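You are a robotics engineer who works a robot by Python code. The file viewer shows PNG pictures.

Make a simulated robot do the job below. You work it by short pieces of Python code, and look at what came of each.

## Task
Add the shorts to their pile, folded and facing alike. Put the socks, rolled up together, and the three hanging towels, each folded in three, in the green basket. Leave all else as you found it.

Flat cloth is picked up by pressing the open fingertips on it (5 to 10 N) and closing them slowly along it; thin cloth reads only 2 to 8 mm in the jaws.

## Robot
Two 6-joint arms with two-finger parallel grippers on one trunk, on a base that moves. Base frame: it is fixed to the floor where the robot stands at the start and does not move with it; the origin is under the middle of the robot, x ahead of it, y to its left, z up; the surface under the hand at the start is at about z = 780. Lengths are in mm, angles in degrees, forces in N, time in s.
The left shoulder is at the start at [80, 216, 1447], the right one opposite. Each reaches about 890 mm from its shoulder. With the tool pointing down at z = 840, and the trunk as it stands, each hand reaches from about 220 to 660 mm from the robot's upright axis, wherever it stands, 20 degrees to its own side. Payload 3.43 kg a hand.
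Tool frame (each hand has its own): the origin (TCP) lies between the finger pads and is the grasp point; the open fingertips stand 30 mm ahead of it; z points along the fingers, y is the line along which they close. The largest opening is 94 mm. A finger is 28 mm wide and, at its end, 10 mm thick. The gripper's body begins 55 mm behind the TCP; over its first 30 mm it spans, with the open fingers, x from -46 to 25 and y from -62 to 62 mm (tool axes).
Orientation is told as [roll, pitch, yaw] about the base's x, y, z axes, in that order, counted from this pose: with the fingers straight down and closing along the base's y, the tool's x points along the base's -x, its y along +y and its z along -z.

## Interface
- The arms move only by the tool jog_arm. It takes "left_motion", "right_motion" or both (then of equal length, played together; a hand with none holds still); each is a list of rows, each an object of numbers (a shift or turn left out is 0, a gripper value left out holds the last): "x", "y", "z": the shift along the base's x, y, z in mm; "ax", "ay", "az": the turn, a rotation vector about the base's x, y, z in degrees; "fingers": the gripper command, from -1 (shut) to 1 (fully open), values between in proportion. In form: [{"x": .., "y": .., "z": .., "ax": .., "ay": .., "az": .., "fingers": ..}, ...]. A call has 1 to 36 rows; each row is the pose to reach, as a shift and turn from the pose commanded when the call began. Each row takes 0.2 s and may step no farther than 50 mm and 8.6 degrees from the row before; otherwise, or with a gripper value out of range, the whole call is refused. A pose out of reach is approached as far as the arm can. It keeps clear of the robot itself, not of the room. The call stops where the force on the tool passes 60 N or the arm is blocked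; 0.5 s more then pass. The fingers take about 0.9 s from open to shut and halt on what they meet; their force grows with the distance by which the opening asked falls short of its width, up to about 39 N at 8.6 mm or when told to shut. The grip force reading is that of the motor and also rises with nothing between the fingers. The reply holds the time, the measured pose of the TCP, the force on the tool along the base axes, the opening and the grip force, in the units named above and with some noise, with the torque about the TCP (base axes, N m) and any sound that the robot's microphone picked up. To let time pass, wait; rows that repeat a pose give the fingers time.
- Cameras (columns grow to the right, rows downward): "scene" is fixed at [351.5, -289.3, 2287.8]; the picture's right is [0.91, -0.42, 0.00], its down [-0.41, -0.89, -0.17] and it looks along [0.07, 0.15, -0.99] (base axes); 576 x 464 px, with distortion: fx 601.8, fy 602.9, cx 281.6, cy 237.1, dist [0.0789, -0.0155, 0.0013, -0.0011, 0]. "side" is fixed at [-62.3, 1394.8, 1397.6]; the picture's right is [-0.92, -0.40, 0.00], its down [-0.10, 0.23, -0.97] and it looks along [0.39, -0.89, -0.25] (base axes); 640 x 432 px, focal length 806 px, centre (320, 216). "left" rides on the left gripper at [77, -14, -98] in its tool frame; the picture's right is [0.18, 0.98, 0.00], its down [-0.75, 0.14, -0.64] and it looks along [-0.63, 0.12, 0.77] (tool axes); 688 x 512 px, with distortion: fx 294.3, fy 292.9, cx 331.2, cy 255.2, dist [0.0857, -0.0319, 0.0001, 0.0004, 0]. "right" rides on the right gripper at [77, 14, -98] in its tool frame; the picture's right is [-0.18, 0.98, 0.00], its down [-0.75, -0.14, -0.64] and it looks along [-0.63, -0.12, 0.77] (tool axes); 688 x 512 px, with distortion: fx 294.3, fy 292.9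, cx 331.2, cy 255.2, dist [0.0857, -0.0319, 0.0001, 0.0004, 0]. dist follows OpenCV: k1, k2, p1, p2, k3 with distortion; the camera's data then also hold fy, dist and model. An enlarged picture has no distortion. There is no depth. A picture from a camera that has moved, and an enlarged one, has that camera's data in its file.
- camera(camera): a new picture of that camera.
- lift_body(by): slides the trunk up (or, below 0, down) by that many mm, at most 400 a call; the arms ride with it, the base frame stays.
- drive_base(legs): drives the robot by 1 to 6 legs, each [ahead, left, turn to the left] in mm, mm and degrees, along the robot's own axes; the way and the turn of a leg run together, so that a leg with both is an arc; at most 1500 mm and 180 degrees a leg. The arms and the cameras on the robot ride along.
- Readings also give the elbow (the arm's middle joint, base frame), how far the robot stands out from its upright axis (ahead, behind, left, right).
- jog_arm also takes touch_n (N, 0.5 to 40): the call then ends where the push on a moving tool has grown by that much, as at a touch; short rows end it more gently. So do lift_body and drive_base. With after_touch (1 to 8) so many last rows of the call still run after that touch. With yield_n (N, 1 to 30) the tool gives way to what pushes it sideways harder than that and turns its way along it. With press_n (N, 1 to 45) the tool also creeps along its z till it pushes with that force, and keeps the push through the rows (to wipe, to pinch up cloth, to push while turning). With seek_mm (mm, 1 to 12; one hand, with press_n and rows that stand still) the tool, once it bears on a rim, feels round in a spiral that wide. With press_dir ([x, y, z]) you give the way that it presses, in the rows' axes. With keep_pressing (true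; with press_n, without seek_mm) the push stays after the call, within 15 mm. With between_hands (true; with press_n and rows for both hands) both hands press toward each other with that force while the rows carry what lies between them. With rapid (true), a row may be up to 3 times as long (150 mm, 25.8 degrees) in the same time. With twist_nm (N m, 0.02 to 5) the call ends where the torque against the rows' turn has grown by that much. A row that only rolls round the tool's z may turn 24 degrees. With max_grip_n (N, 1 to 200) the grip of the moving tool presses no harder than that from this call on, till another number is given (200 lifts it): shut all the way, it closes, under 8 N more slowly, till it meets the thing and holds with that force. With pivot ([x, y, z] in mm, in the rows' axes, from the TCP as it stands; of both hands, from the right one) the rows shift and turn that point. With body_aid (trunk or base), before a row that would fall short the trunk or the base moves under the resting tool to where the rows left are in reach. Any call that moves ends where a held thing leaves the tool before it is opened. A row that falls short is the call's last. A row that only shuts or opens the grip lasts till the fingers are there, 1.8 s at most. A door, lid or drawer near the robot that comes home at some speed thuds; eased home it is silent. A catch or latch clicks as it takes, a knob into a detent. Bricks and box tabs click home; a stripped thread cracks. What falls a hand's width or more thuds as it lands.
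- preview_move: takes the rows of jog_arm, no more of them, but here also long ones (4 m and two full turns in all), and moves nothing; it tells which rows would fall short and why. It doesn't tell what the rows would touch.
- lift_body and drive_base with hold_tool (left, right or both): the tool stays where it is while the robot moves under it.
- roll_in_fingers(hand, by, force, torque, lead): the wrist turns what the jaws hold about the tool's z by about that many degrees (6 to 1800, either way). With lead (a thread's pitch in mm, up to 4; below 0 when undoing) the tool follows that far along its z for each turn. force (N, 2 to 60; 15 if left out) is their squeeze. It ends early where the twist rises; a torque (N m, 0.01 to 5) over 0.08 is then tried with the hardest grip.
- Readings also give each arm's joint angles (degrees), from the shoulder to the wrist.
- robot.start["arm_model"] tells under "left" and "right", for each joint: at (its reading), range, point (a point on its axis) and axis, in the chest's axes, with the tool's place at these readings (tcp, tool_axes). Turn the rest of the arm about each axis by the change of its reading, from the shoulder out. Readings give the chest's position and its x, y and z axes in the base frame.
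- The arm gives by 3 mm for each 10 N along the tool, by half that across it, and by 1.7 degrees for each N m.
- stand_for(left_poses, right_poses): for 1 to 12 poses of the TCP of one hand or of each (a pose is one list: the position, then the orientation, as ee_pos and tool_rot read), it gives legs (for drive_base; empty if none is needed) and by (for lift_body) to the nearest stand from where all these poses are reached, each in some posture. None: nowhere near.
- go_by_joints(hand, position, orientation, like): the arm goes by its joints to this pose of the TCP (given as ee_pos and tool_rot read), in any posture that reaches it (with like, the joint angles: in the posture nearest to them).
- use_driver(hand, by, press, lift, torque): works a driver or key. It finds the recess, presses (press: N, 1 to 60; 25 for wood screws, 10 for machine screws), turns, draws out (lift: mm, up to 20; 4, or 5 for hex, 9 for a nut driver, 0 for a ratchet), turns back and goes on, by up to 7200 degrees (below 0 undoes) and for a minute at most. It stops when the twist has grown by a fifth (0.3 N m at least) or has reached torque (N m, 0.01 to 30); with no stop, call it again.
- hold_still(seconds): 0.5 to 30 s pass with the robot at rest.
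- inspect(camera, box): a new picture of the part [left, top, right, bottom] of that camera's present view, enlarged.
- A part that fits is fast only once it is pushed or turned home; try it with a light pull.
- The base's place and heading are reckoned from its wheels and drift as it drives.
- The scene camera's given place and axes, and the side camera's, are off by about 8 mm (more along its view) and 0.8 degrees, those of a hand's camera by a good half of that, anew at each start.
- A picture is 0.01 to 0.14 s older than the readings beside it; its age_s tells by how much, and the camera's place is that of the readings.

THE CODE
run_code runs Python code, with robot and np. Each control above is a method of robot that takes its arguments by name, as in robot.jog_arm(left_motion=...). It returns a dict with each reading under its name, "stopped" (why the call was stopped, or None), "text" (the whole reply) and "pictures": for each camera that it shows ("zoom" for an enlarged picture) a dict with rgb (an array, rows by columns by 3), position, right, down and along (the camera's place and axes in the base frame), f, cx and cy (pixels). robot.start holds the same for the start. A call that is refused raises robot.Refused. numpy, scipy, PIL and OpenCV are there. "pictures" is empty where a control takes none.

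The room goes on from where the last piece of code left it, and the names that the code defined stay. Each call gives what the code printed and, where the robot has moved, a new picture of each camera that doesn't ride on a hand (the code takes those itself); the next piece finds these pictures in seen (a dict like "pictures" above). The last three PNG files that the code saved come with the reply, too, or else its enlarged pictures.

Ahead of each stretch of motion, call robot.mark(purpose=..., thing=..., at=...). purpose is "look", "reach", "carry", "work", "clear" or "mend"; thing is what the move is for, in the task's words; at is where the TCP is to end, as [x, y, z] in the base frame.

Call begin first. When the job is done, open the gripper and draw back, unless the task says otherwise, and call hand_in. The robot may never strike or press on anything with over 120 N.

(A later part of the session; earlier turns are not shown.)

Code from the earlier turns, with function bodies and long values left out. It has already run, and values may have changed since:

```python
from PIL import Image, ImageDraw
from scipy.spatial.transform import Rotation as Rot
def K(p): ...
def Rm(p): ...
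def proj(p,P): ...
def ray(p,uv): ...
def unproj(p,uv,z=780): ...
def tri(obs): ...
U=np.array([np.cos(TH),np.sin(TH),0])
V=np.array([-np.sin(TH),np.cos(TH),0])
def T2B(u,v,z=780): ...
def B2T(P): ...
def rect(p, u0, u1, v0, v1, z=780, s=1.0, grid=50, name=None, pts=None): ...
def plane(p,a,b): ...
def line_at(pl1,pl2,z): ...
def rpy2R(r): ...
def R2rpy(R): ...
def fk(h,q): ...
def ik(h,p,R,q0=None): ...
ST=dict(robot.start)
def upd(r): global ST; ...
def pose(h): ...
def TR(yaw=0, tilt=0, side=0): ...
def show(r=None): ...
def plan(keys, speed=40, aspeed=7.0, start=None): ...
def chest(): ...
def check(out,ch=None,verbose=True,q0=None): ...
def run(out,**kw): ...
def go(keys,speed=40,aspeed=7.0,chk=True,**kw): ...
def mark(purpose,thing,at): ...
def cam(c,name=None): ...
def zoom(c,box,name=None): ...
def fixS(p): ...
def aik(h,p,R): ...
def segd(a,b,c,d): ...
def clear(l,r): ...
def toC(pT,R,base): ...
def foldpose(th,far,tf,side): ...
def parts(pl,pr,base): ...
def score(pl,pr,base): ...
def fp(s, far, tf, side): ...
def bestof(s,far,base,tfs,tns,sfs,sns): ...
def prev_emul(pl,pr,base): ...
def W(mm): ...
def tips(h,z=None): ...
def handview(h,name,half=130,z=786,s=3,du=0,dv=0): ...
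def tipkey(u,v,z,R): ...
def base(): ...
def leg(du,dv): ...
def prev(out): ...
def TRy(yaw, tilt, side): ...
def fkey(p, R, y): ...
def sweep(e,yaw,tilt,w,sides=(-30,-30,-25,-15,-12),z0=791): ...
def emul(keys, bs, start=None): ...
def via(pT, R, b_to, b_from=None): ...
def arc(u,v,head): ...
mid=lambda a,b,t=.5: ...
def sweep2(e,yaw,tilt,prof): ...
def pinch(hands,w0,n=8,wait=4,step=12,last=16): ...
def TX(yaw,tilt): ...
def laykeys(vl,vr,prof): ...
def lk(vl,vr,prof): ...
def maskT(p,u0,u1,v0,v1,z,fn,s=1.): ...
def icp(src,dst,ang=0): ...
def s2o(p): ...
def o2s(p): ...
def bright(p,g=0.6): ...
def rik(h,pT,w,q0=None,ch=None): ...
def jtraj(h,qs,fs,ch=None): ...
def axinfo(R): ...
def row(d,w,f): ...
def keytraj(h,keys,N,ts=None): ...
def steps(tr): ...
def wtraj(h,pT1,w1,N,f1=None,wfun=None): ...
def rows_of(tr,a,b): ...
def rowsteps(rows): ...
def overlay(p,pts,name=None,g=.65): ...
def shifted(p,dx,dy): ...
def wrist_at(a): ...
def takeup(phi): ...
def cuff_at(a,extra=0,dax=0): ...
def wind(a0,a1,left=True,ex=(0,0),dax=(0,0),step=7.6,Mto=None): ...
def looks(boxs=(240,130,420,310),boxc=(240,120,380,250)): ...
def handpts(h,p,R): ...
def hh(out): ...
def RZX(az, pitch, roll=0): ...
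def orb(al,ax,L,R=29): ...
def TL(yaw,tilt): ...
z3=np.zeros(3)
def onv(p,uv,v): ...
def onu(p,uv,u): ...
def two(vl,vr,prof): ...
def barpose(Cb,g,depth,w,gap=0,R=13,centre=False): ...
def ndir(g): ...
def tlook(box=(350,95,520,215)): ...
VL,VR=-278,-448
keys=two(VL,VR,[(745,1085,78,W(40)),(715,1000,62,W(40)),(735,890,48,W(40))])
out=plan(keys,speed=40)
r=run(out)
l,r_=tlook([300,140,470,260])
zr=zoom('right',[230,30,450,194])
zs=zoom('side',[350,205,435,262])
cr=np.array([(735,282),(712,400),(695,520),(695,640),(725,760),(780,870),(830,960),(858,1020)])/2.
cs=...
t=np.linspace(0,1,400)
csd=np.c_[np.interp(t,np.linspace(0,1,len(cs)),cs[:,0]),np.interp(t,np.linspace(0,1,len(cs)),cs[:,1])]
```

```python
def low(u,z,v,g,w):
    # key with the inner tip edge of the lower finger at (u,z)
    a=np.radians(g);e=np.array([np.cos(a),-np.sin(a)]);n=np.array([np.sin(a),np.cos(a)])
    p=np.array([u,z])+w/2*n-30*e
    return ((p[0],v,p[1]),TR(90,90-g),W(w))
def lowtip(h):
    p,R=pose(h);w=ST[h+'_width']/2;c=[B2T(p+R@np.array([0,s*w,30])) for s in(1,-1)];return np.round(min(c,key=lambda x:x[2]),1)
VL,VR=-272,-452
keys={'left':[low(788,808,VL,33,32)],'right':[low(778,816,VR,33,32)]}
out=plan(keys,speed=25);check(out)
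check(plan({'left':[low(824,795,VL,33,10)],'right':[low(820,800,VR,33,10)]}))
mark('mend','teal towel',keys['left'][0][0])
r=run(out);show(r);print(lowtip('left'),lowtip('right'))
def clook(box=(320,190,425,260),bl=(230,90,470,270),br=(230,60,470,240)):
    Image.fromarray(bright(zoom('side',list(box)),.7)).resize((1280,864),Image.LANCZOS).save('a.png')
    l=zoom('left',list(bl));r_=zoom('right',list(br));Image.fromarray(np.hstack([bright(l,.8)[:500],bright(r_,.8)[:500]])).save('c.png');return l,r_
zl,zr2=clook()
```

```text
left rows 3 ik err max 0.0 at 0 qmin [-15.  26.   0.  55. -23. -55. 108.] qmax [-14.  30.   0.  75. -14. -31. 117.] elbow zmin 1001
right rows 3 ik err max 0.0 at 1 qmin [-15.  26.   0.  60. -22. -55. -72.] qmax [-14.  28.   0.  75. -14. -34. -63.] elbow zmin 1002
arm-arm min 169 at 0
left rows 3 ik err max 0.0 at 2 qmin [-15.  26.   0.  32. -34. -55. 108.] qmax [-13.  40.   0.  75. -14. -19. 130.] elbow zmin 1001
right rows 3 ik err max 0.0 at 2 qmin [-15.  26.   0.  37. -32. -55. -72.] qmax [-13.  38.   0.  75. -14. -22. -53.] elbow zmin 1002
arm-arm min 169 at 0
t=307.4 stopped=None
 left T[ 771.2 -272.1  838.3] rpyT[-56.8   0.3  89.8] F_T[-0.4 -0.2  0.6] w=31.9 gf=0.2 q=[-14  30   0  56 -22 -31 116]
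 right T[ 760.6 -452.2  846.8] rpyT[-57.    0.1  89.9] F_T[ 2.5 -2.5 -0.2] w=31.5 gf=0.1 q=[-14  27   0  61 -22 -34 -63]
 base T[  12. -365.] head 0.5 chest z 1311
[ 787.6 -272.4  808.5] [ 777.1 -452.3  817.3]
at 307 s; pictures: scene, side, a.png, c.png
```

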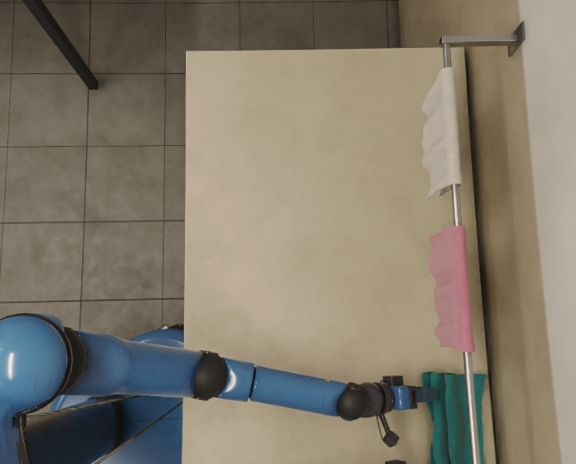

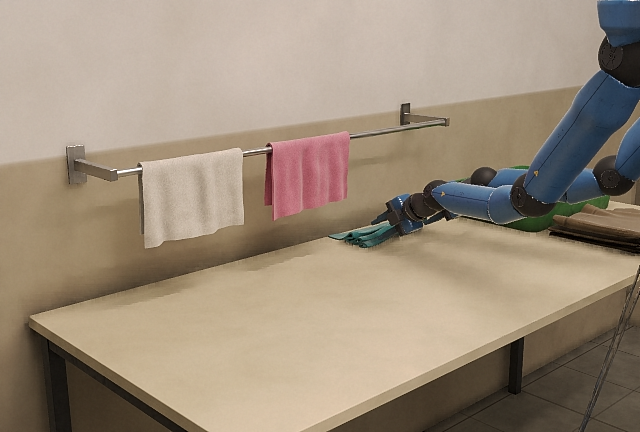

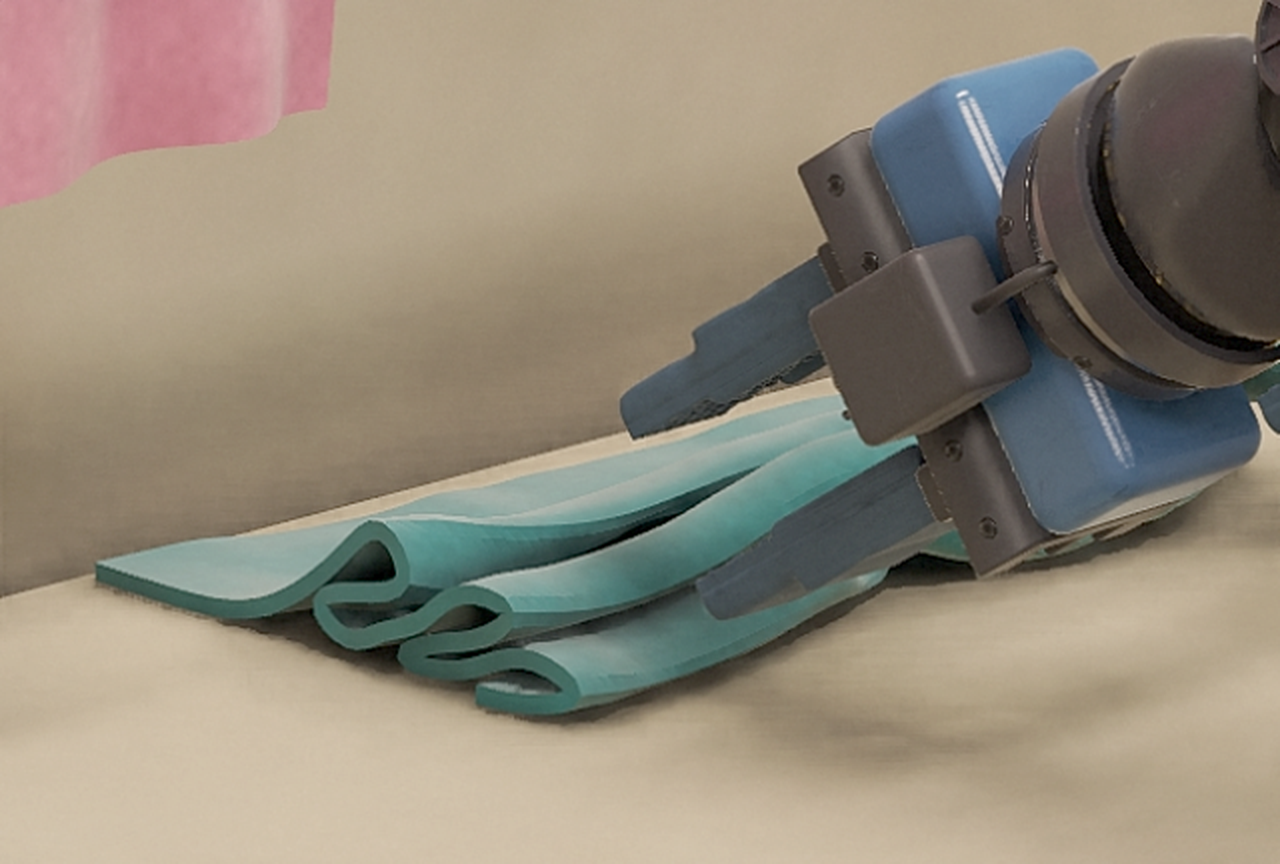

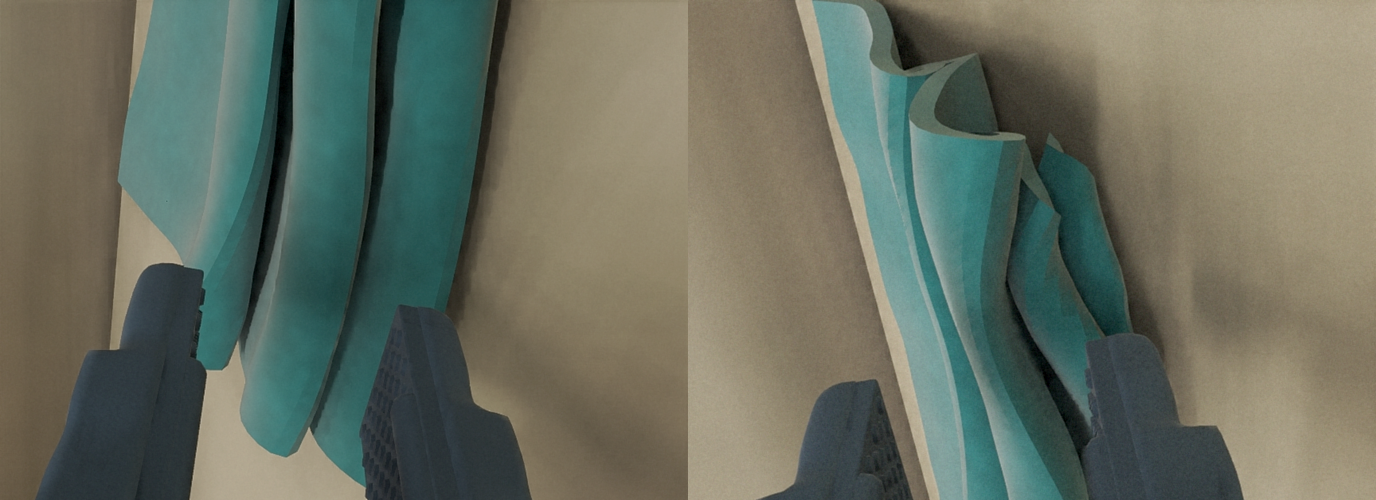

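```python
def curve_tri(pa,A,pb,B,z0=780,z1=845):
    B=np.array(B,float);t=np.linspace(0,1,500);Bd=np.c_[np.interp(t,np.linspace(0,1,len(B)),B[:,0]),np.interp(t,np.linspace(0,1,len(B)),B[:,1])]
    for q in np.array(A,float):
        d=ray(pa,q)[0];o=np.array(pa['position']);zz=np.linspace(z0,z1,261);P=o+np.outer((zz-o[2])/d[2],d)
        dist=np.linalg.norm(proj(pb,P)[:,None]-Bd[None],axis=2).min(1);i=dist.argmin();print(q,np.round(B2T(P[i]),1),round(dist[i],1))
print('corner');curve_tri(zr,[(367.5,141)],zr2,[(315,141),(315,141.1)])
curve_tri(zr,[(379,142)],zr2,[(333,141),(333,141.1)])
print('crease');curve_tri(zr,cr,zr2,np.array([(1003,141),(990,190),(981,240),(983,290),(997,350),(1020,410),(1042,460),(1052,498)])-[688,0])
print('under');curve_tri(zr,np.array([(758,284),(745,400),(725,520),(725,640),(760,740),(820,850),(860,950)])/2,zr2,np.array([(1021,141),(1018,200),(1008,260),(1010,310),(1030,360),(1060,415),(1080,460)])-[688,0])
print('left');curve_tri(l,[(338,210)],zl,[(290,455),(290,455.1)])
curve_tri(l,[(345,190),(352,160),(358,120),(364,90)],zl,[(305,435),(335,370),(350,290),(368,190),(376,100),(380,0)])
zs2=zoom('side',[320,190,425,260]);lt=lowtip('left');print(proj(zs2,[T2B(lt[0],lt[1]+14+28,lt[2])])*2, onv(zs2,(348,290),lt[1]+14+28))
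```

```text
corner
[367.5 141. ] [ 799.2 -490.9  810. ] 0.7
[379. 142.] [ 800.7 -489.7  805.8] 2.3
crease
[367.5 141. ] [ 799.2 -490.9  810. ] 0.7
[356. 200.] [ 799.3 -482.3  814.8] 0.2
[347.5 260. ] [ 803.2 -471.5  815.8] 0.2
[347.5 320. ] [ 810.  -457.8  812.5] 0.2
[362.5 380. ] [ 810. -444.  811.] 0.3
[390. 435.] [ 802.2 -433.1  812.2] 0.3
[415. 480.] [ 791.5 -426.7  816.5] 0.2
[429. 510.] [ 795.1 -414.8  810. ] 26.6
under
[379. 142.] [ 800.7 -489.7  805.8] 2.3
[372.5 200. ] [ 806.5 -479.   804. ] 0.3
[362.5 260. ] [ 810.1 -467.8  805.8] 0.2
[362.5 320. ] [ 813.  -455.   805.8] 0.1
[380. 370.] [ 812.7 -442.7  803. ] 0.1
[410. 425.] [ 807.6 -429.3  800.8] 0.1
[430. 475.] [ 809.4 -412.8  794.5] 10.0
left
[338. 210.] [ 807.5 -230.7  805.2] 2.6
[345. 190.] [ 818.3 -240.   789.8] 0.2
[352. 160.] [ 815.4 -268.   793.5] 0.1
[358. 120.] [ 816.1 -296.8  796.5] 0.4
[364.  90.] [ 804.4 -318.2  811. ] 0.3
[[669.65862215 575.81403974]] [ 779.65152452 -230.4         809.28911423]
at 307 s; pictures: 424_zoom.png
```

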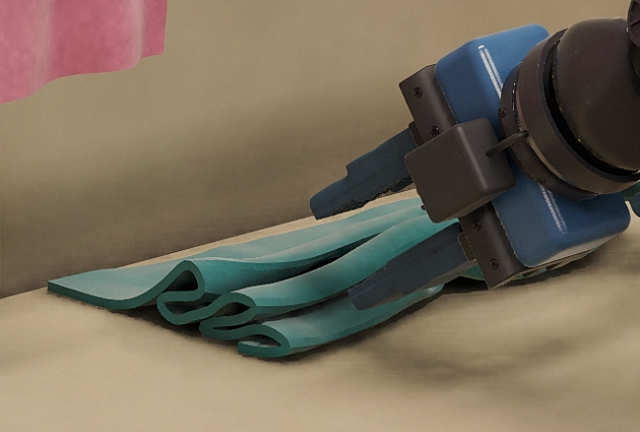

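```python
keys={'right':[low(800,806,VR,33,32)+(2,),low(827,803,VR,33,32)+(3,)]}
mark('mend','teal towel',keys['right'][-1][0])
r=go(keys,speed=15);show(r);print(lowtip('right'))
zl,zr2=clook()
```

```text
t=308.8 stopped=None
 left T[ 771.4 -272.2  838.1] rpyT[-56.8   0.3  89.8] F_T[-0.9 -0.2  0.4] w=31.9 gf=0.1 q=[-14  30   0  56 -22 -31 116]
 right T[ 810.7 -451.9  832.4] rpyT[-57.    0.1  89.9] F_T[ 1.6 -3.5 -1.3] w=31.5 gf=0.0 q=[-13  41   0  34 -32 -22 -53]
 base T[  12. -365.] head 0.5 chest z 1311
[ 827.3 -452.   802.9]
at 309 s; pictures: scene, side, a.png, c.png
```

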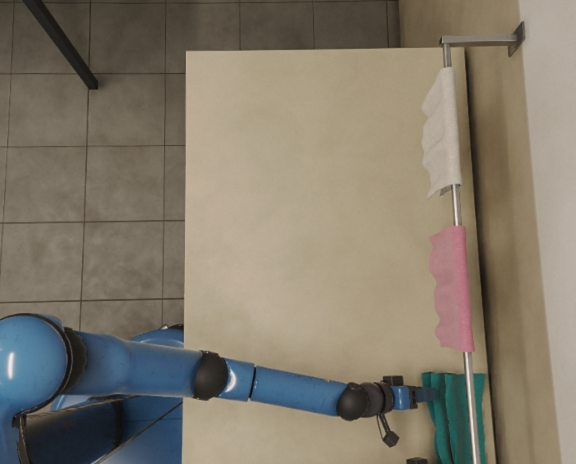

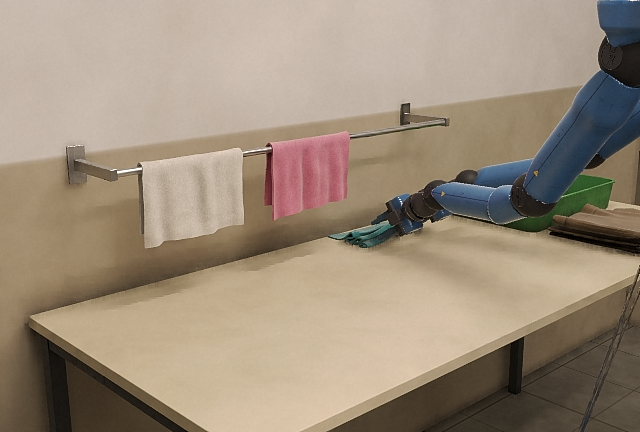

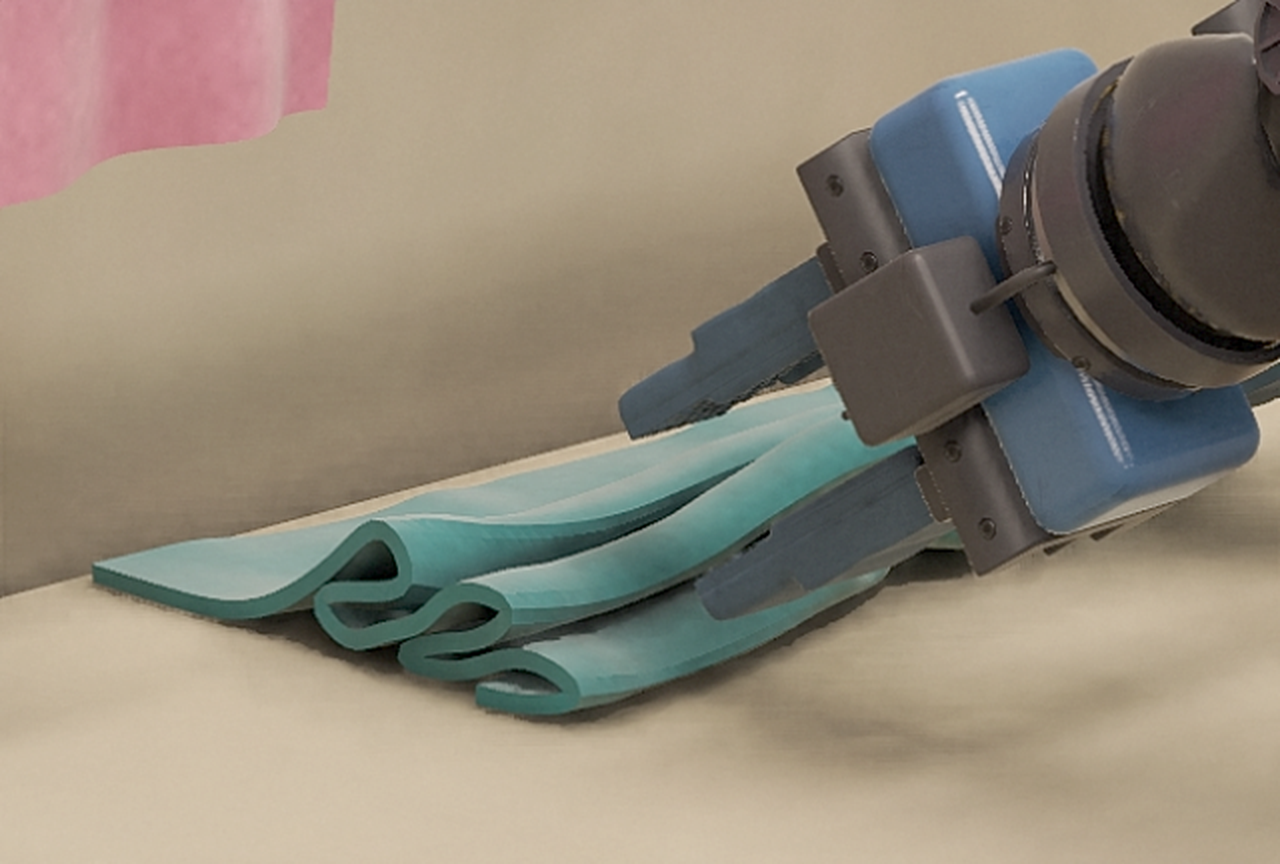

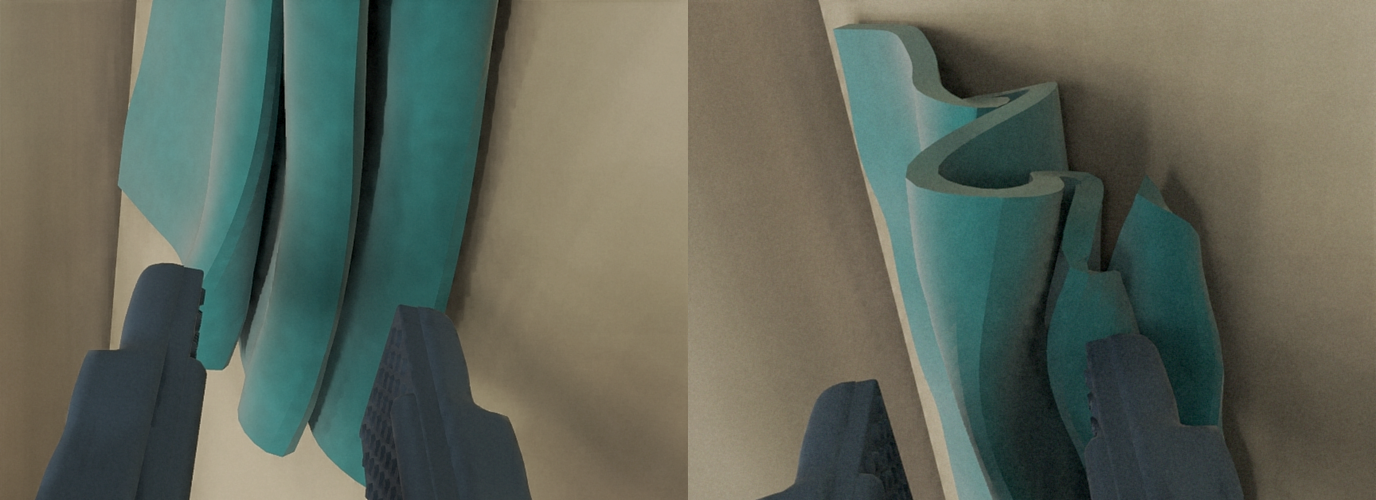

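```python
zr3=zoom('right',[220,60,500,330]);Image.fromarray(bright(zr3,.7)).resize((zr3['rgb'].shape[1]*2,zr3['rgb'].shape[0]*2),Image.LANCZOS).save('a.png')
l2=cam('left');r2=cam('right');Image.fromarray(np.hstack([bright(l2,.8),bright(r2,.8)])).save('c.png')
rect(r2,760,950,-520,-330,z=805,s=4,grid=10,name='b.png',pts=B2T(tips('right'))[:,:2]);print(B2T(r2['position']))
```

```text
[ 721.47251022 -528.41998164  875.        ]
at 309 s; pictures: a.png, c.png, b.png
```

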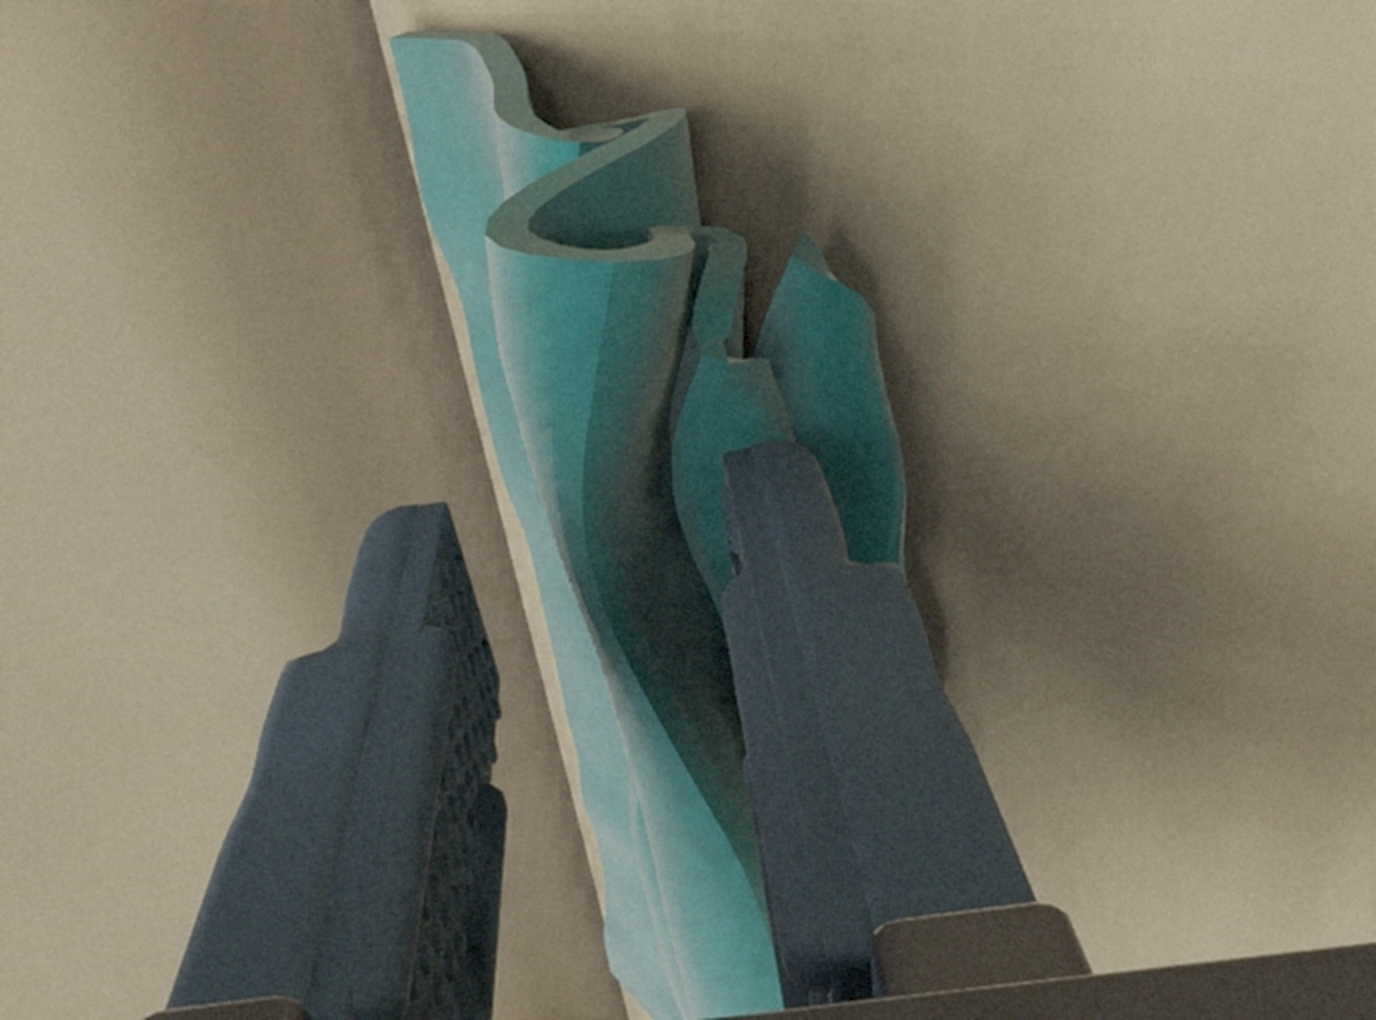

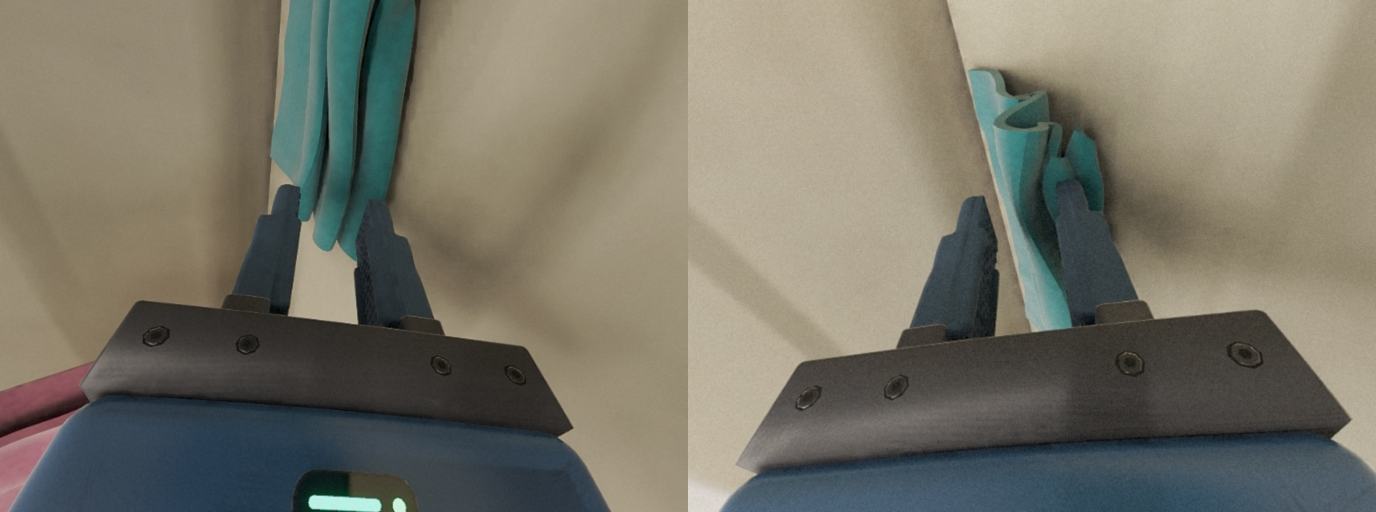

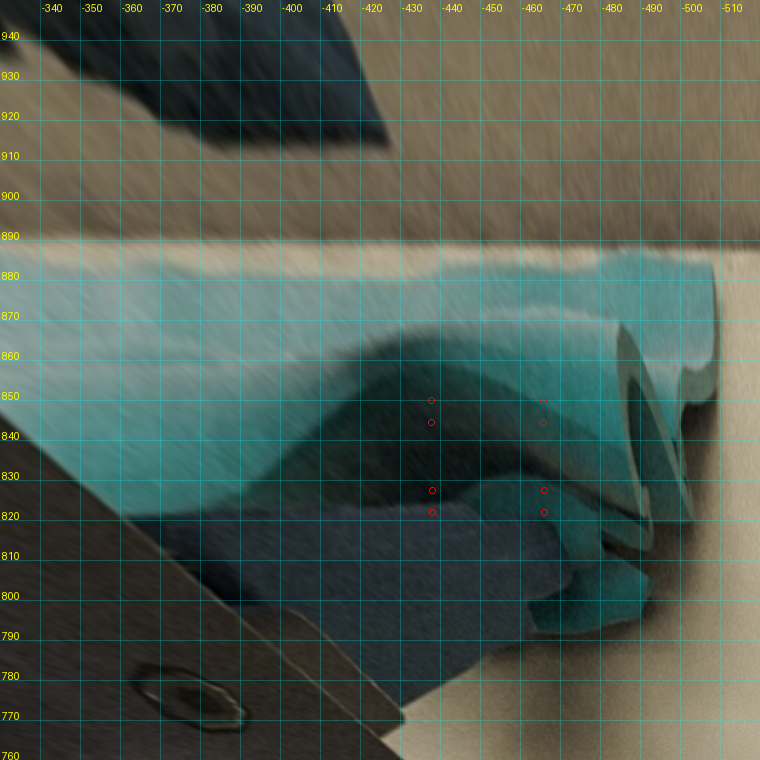

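```python
keys={'left':[low(804,798,VL,33,32)+(2,)],'right':[low(823,794,VR,33,32)+(2,)]}
mark('mend','teal towel',(580,VL,822))
r=go(keys,speed=15)
ss=[0,0,0,0,5,18,38,62,88,114,140,164,184,196,200]
rows=[row(-U*s,z3,W(32)) for s in ss]
r=upd(robot.jog_arm(left_motion=rows,right_motion=rows,press_n=4,press_dir=[0,0,-1]));show(r);print(lowtip('left'),lowtip('right'))
Image.fromarray(bright(zoom('side',[330,190,480,290]),.7)).resize((1280,864),Image.LANCZOS).save('a.png')
l2=cam('left');r2=cam('right');Image.fromarray(np.hstack([bright(l2,.8),bright(r2,.8)])).save('c.png')
```

```text
t=313.2 stopped=None
 left T[ 587.2 -271.9  817.9] rpyT[-57.1  -0.1  90.4] F_T[ 2.  -0.5  3.5] w=31.5 gf=0.0 q=[-21  -1   0  94 -27 -41 123]
 right T[ 607.1 -451.9  822. ] rpyT[-57.4  -0.1  90. ] F_T[ 2.5 -2.5  4.9] w=31.2 gf=0.1 q=[-20   2   0  92 -27 -41 -58]
 base T[  12.1 -365. ] head 0.5 chest z 1311
[ 603.9 -271.8  788.4] [ 624.  -451.8  792.7]
at 313 s; pictures: scene, side, a.png, c.png
```

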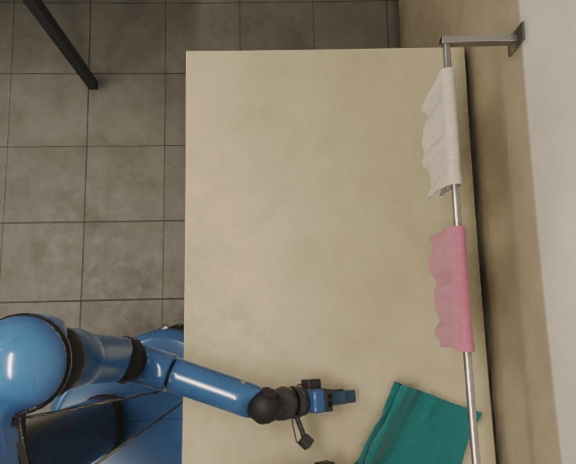

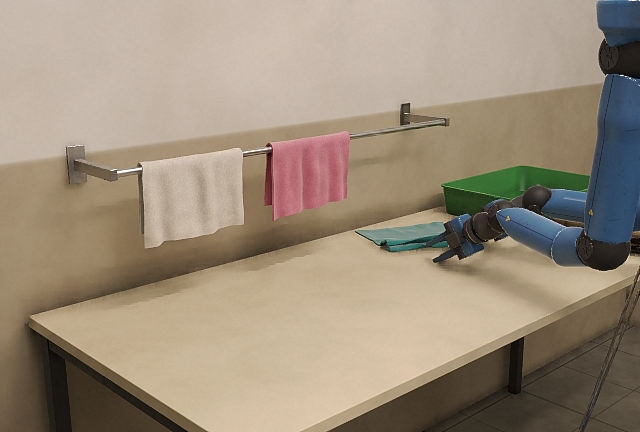

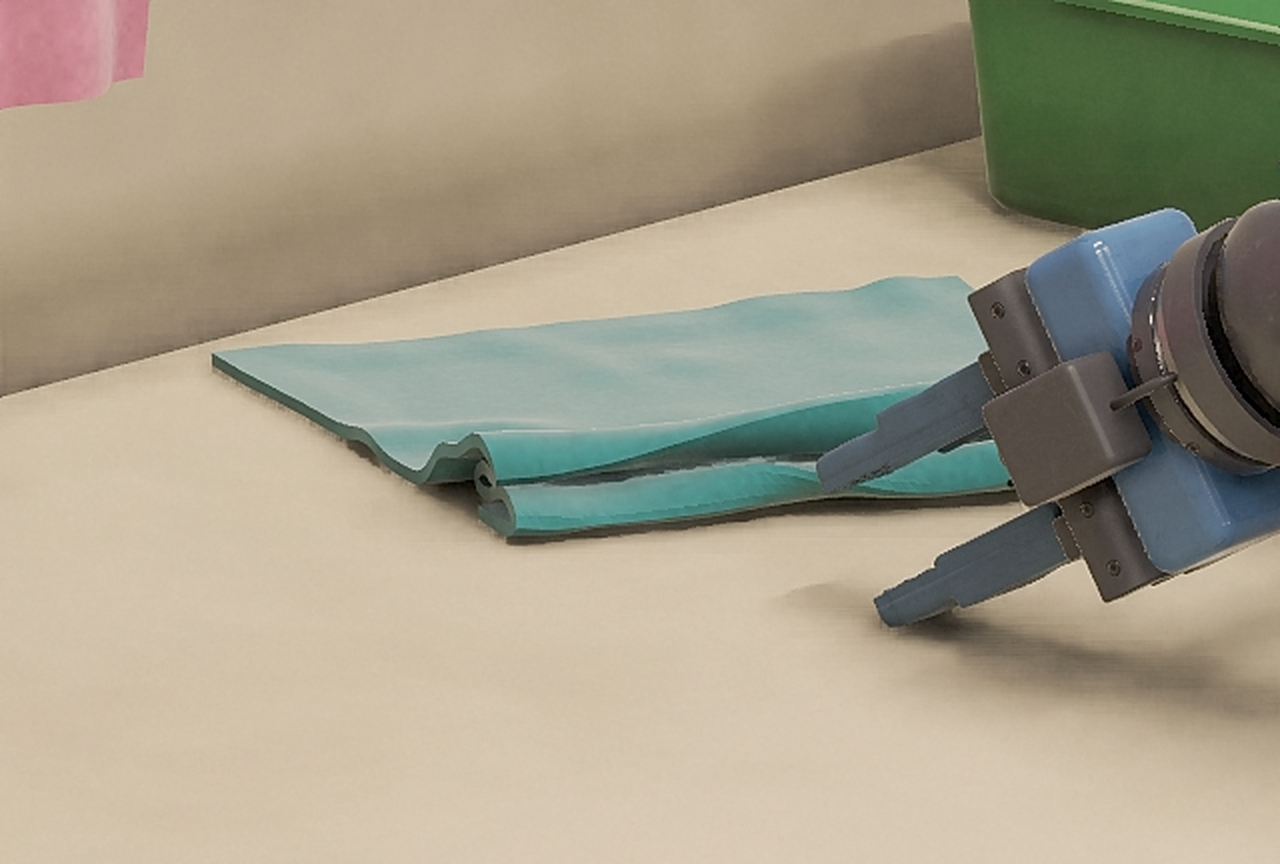

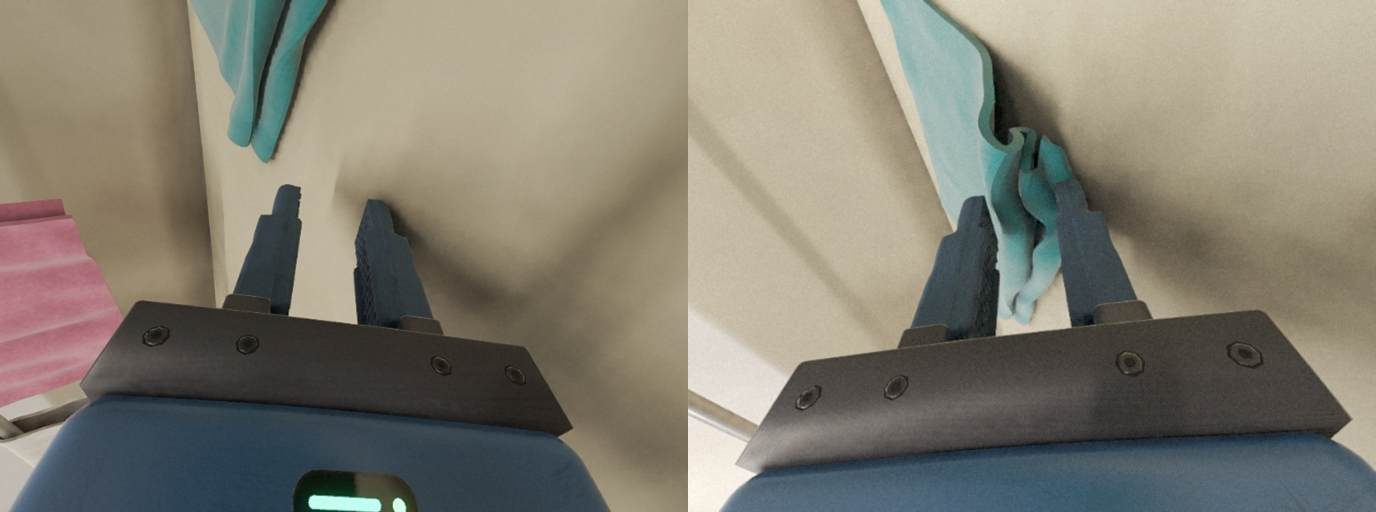

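```python
sc=fixS(cam('scene'));rect(sc,560,950,-520,-170,z=790,s=2.5,grid=20,name='b.png')
ps=zoom('side',[350,218,410,258]);Image.fromarray(bright(ps,.7)).resize((1280,864),Image.LANCZOS).save('a.png')
zr3=zoom('right',[180,0,440,250]);Image.fromarray(bright(zr3,.7)).resize((zr3['rgb'].shape[1]*2,zr3['rgb'].shape[0]*2),Image.LANCZOS).save('c.png')
```

```text
at 313 s; pictures: b.png, a.png, c.png
```

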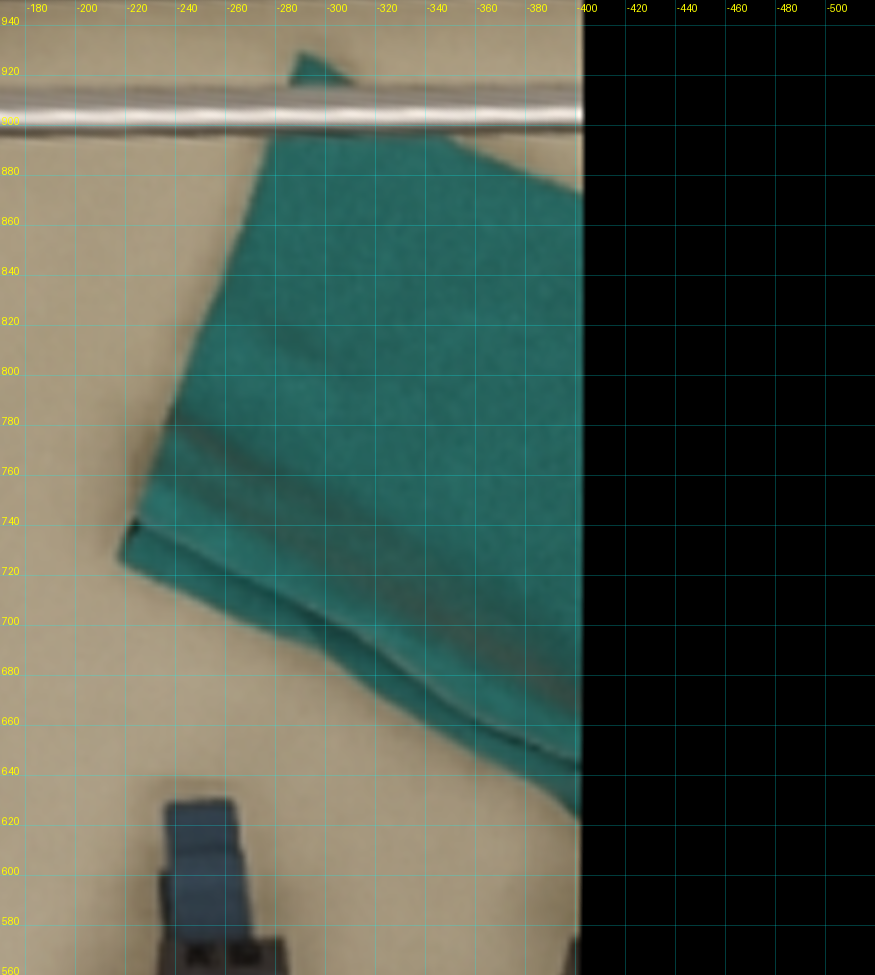

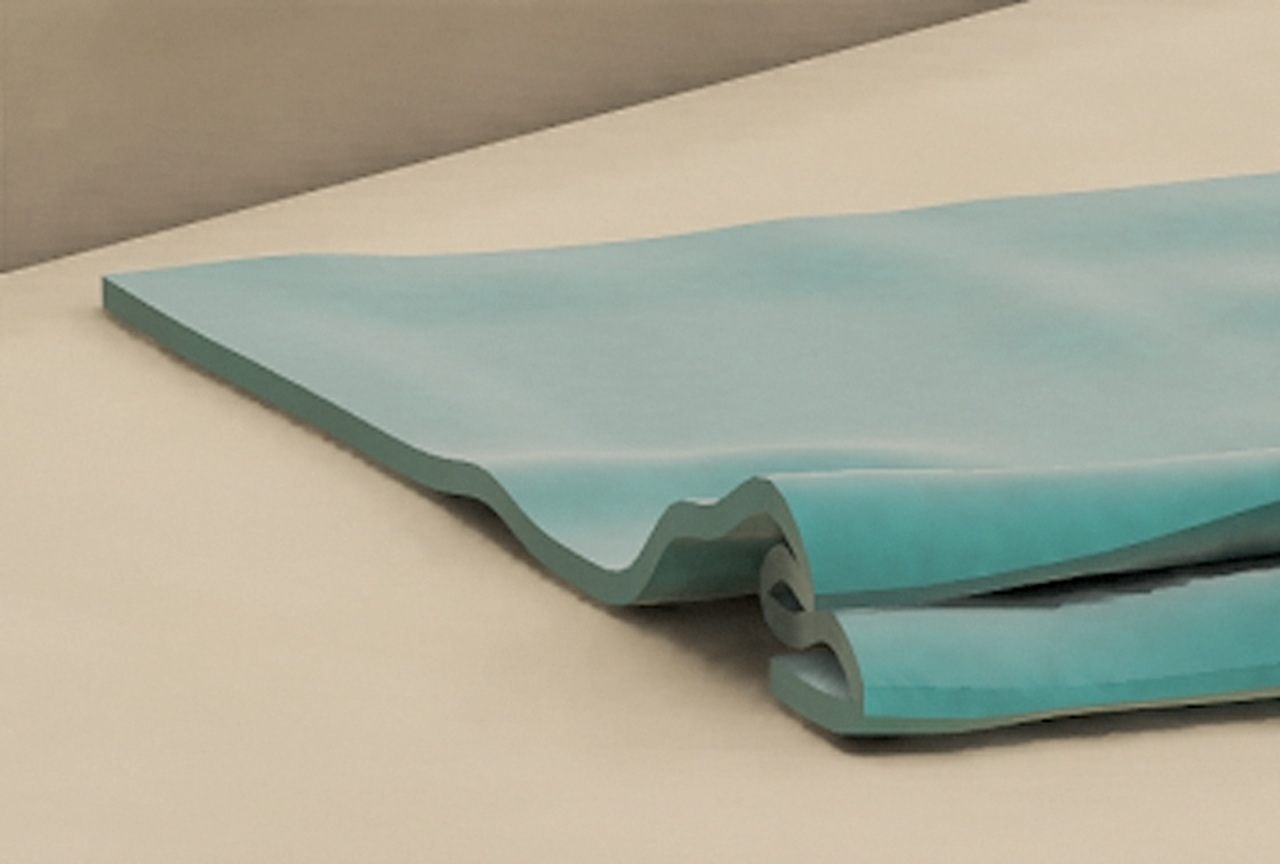

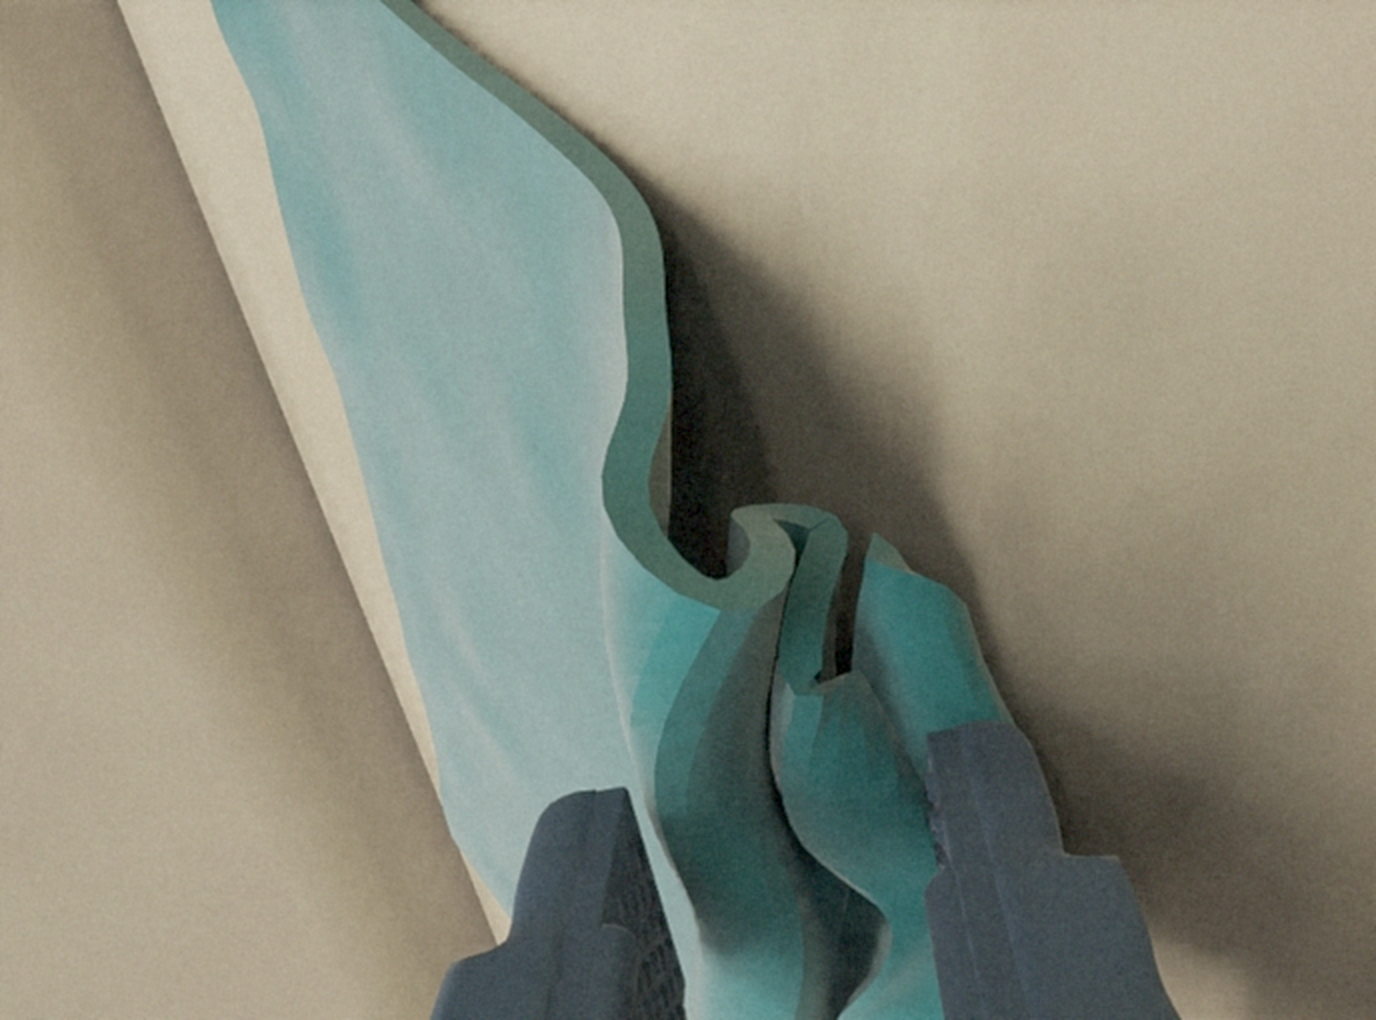

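```python
def RY(psi,tilt): return Rot.from_rotvec([0,0,np.radians(psi)]).as_matrix()@TR(90,tilt)
def outk(P,z,g,w,psi):
    # key with the outer tip edge of the lower (near) finger at P=(u,v), height z; pitch g, heading psi
    a=np.radians(g);s=np.radians(psi);A=np.array([np.cos(s),np.sin(s),0]);Zz=np.array([0,0,1.])
    e=np.cos(a)*A-np.sin(a)*Zz;n=np.sin(a)*A+np.cos(a)*Zz
    return (tuple(np.array([P[0],P[1],z])+(10+w/2)*n-30*e),RY(psi,90-g),W(w))
psi=-21;A_=np.array([np.cos(np.radians(psi)),np.sin(np.radians(psi))]);B_=np.array([-A_[1],A_[0]])
PL=830*A_-7*B_;PR=830*A_-177*B_
keys={'left':[outk((650,-275),830,40,38,-6),outk(PL-25*A_,825,48,44,psi),outk(PL,797,48,44,psi)],
      'right':[outk((612,-448),832,42,38,-6),outk(PR-25*A_,832,52,44,psi),outk(PR,802,55,44,psi)]}
out=plan(keys,speed=35);check(out);print(hh(out))
k2={h:keys[h]+[outk(P-np.array([145,0]),783,90,44,psi)] for h,P in(('left',PL),('right',PR))};o2=plan(k2);check(o2);print(hh(o2))
mark('mend','teal towel',keys['left'][-1][0])
r=run(out);show(r)
l2=cam('left');r2=cam('right');Image.fromarray(np.hstack([bright(l2,.8),bright(r2,.8)])).save('c.png')
a=rect(l2,640,940,-570,-230,z=785,s=2,grid=20,pts=[PL+32*A_,PR+32*A_,PL+138*A_,PR+138*A_]);b=rect(r2,640,940,-570,-230,z=785,s=2,grid=20,pts=[PL+32*A_,PR+32*A_,PL+138*A_,PR+138*A_])
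Image.fromarray(np.hstack([a,b])).save('b.png')
```

```text
left rows 7 ik err max 0.0 at 0 qmin [-21.  -1.   0.  48. -27. -56.  76.] qmax [-10.  39.   0.  97.  10. -41. 123.] elbow zmin 948
right rows 7 ik err max 0.0 at 3 qmin [-22.   2.   0.  62. -27. -73. -60.] qmax [-17.  32.   0.  99. -22. -41. -49.] elbow zmin 950
arm-arm min 170 at 6
[34. 30. 30. 33. 30. 24. 22. 22.]
left rows 12 ik err max 14.5 at 12 qmin [-21.  -1.   0.   2. -27. -68.  76.] qmax [-11.  63.   0.  97.   9. -41. 123.] elbow zmin 948
right rows 12 ik err max 0.0 at 12 qmin [-22.   2.   0.  53. -27. -99. -60.] qmax [-12.  38.   0.  99.   0. -41. -49.] elbow zmin 950
arm-arm min 170 at 10
[34. 30. 32. 32. 25. 22. 22. 23. 23. 23. 23. 23. 24.]
t=315.7 stopped=None
 left T[ 776.3 -305.8  838.6] rpyT[-41.8  -0.2  68.8] F_T[-0.2  2.6  1.3] w=42.9 gf=0.1 q=[-11  39   0  47  10 -45  75]
 right T[ 720.  -465.8  841.4] rpyT[-34.4  -0.1  68.9] F_T[ 0.8 -2.4 -0.2] w=42.6 gf=0.1 q=[-17  32   0  62 -22 -67 -48]
 base T[  12. -365.] head 0.5 chest z 1311
at 316 s; pictures: scene, side, c.png, b.png
```

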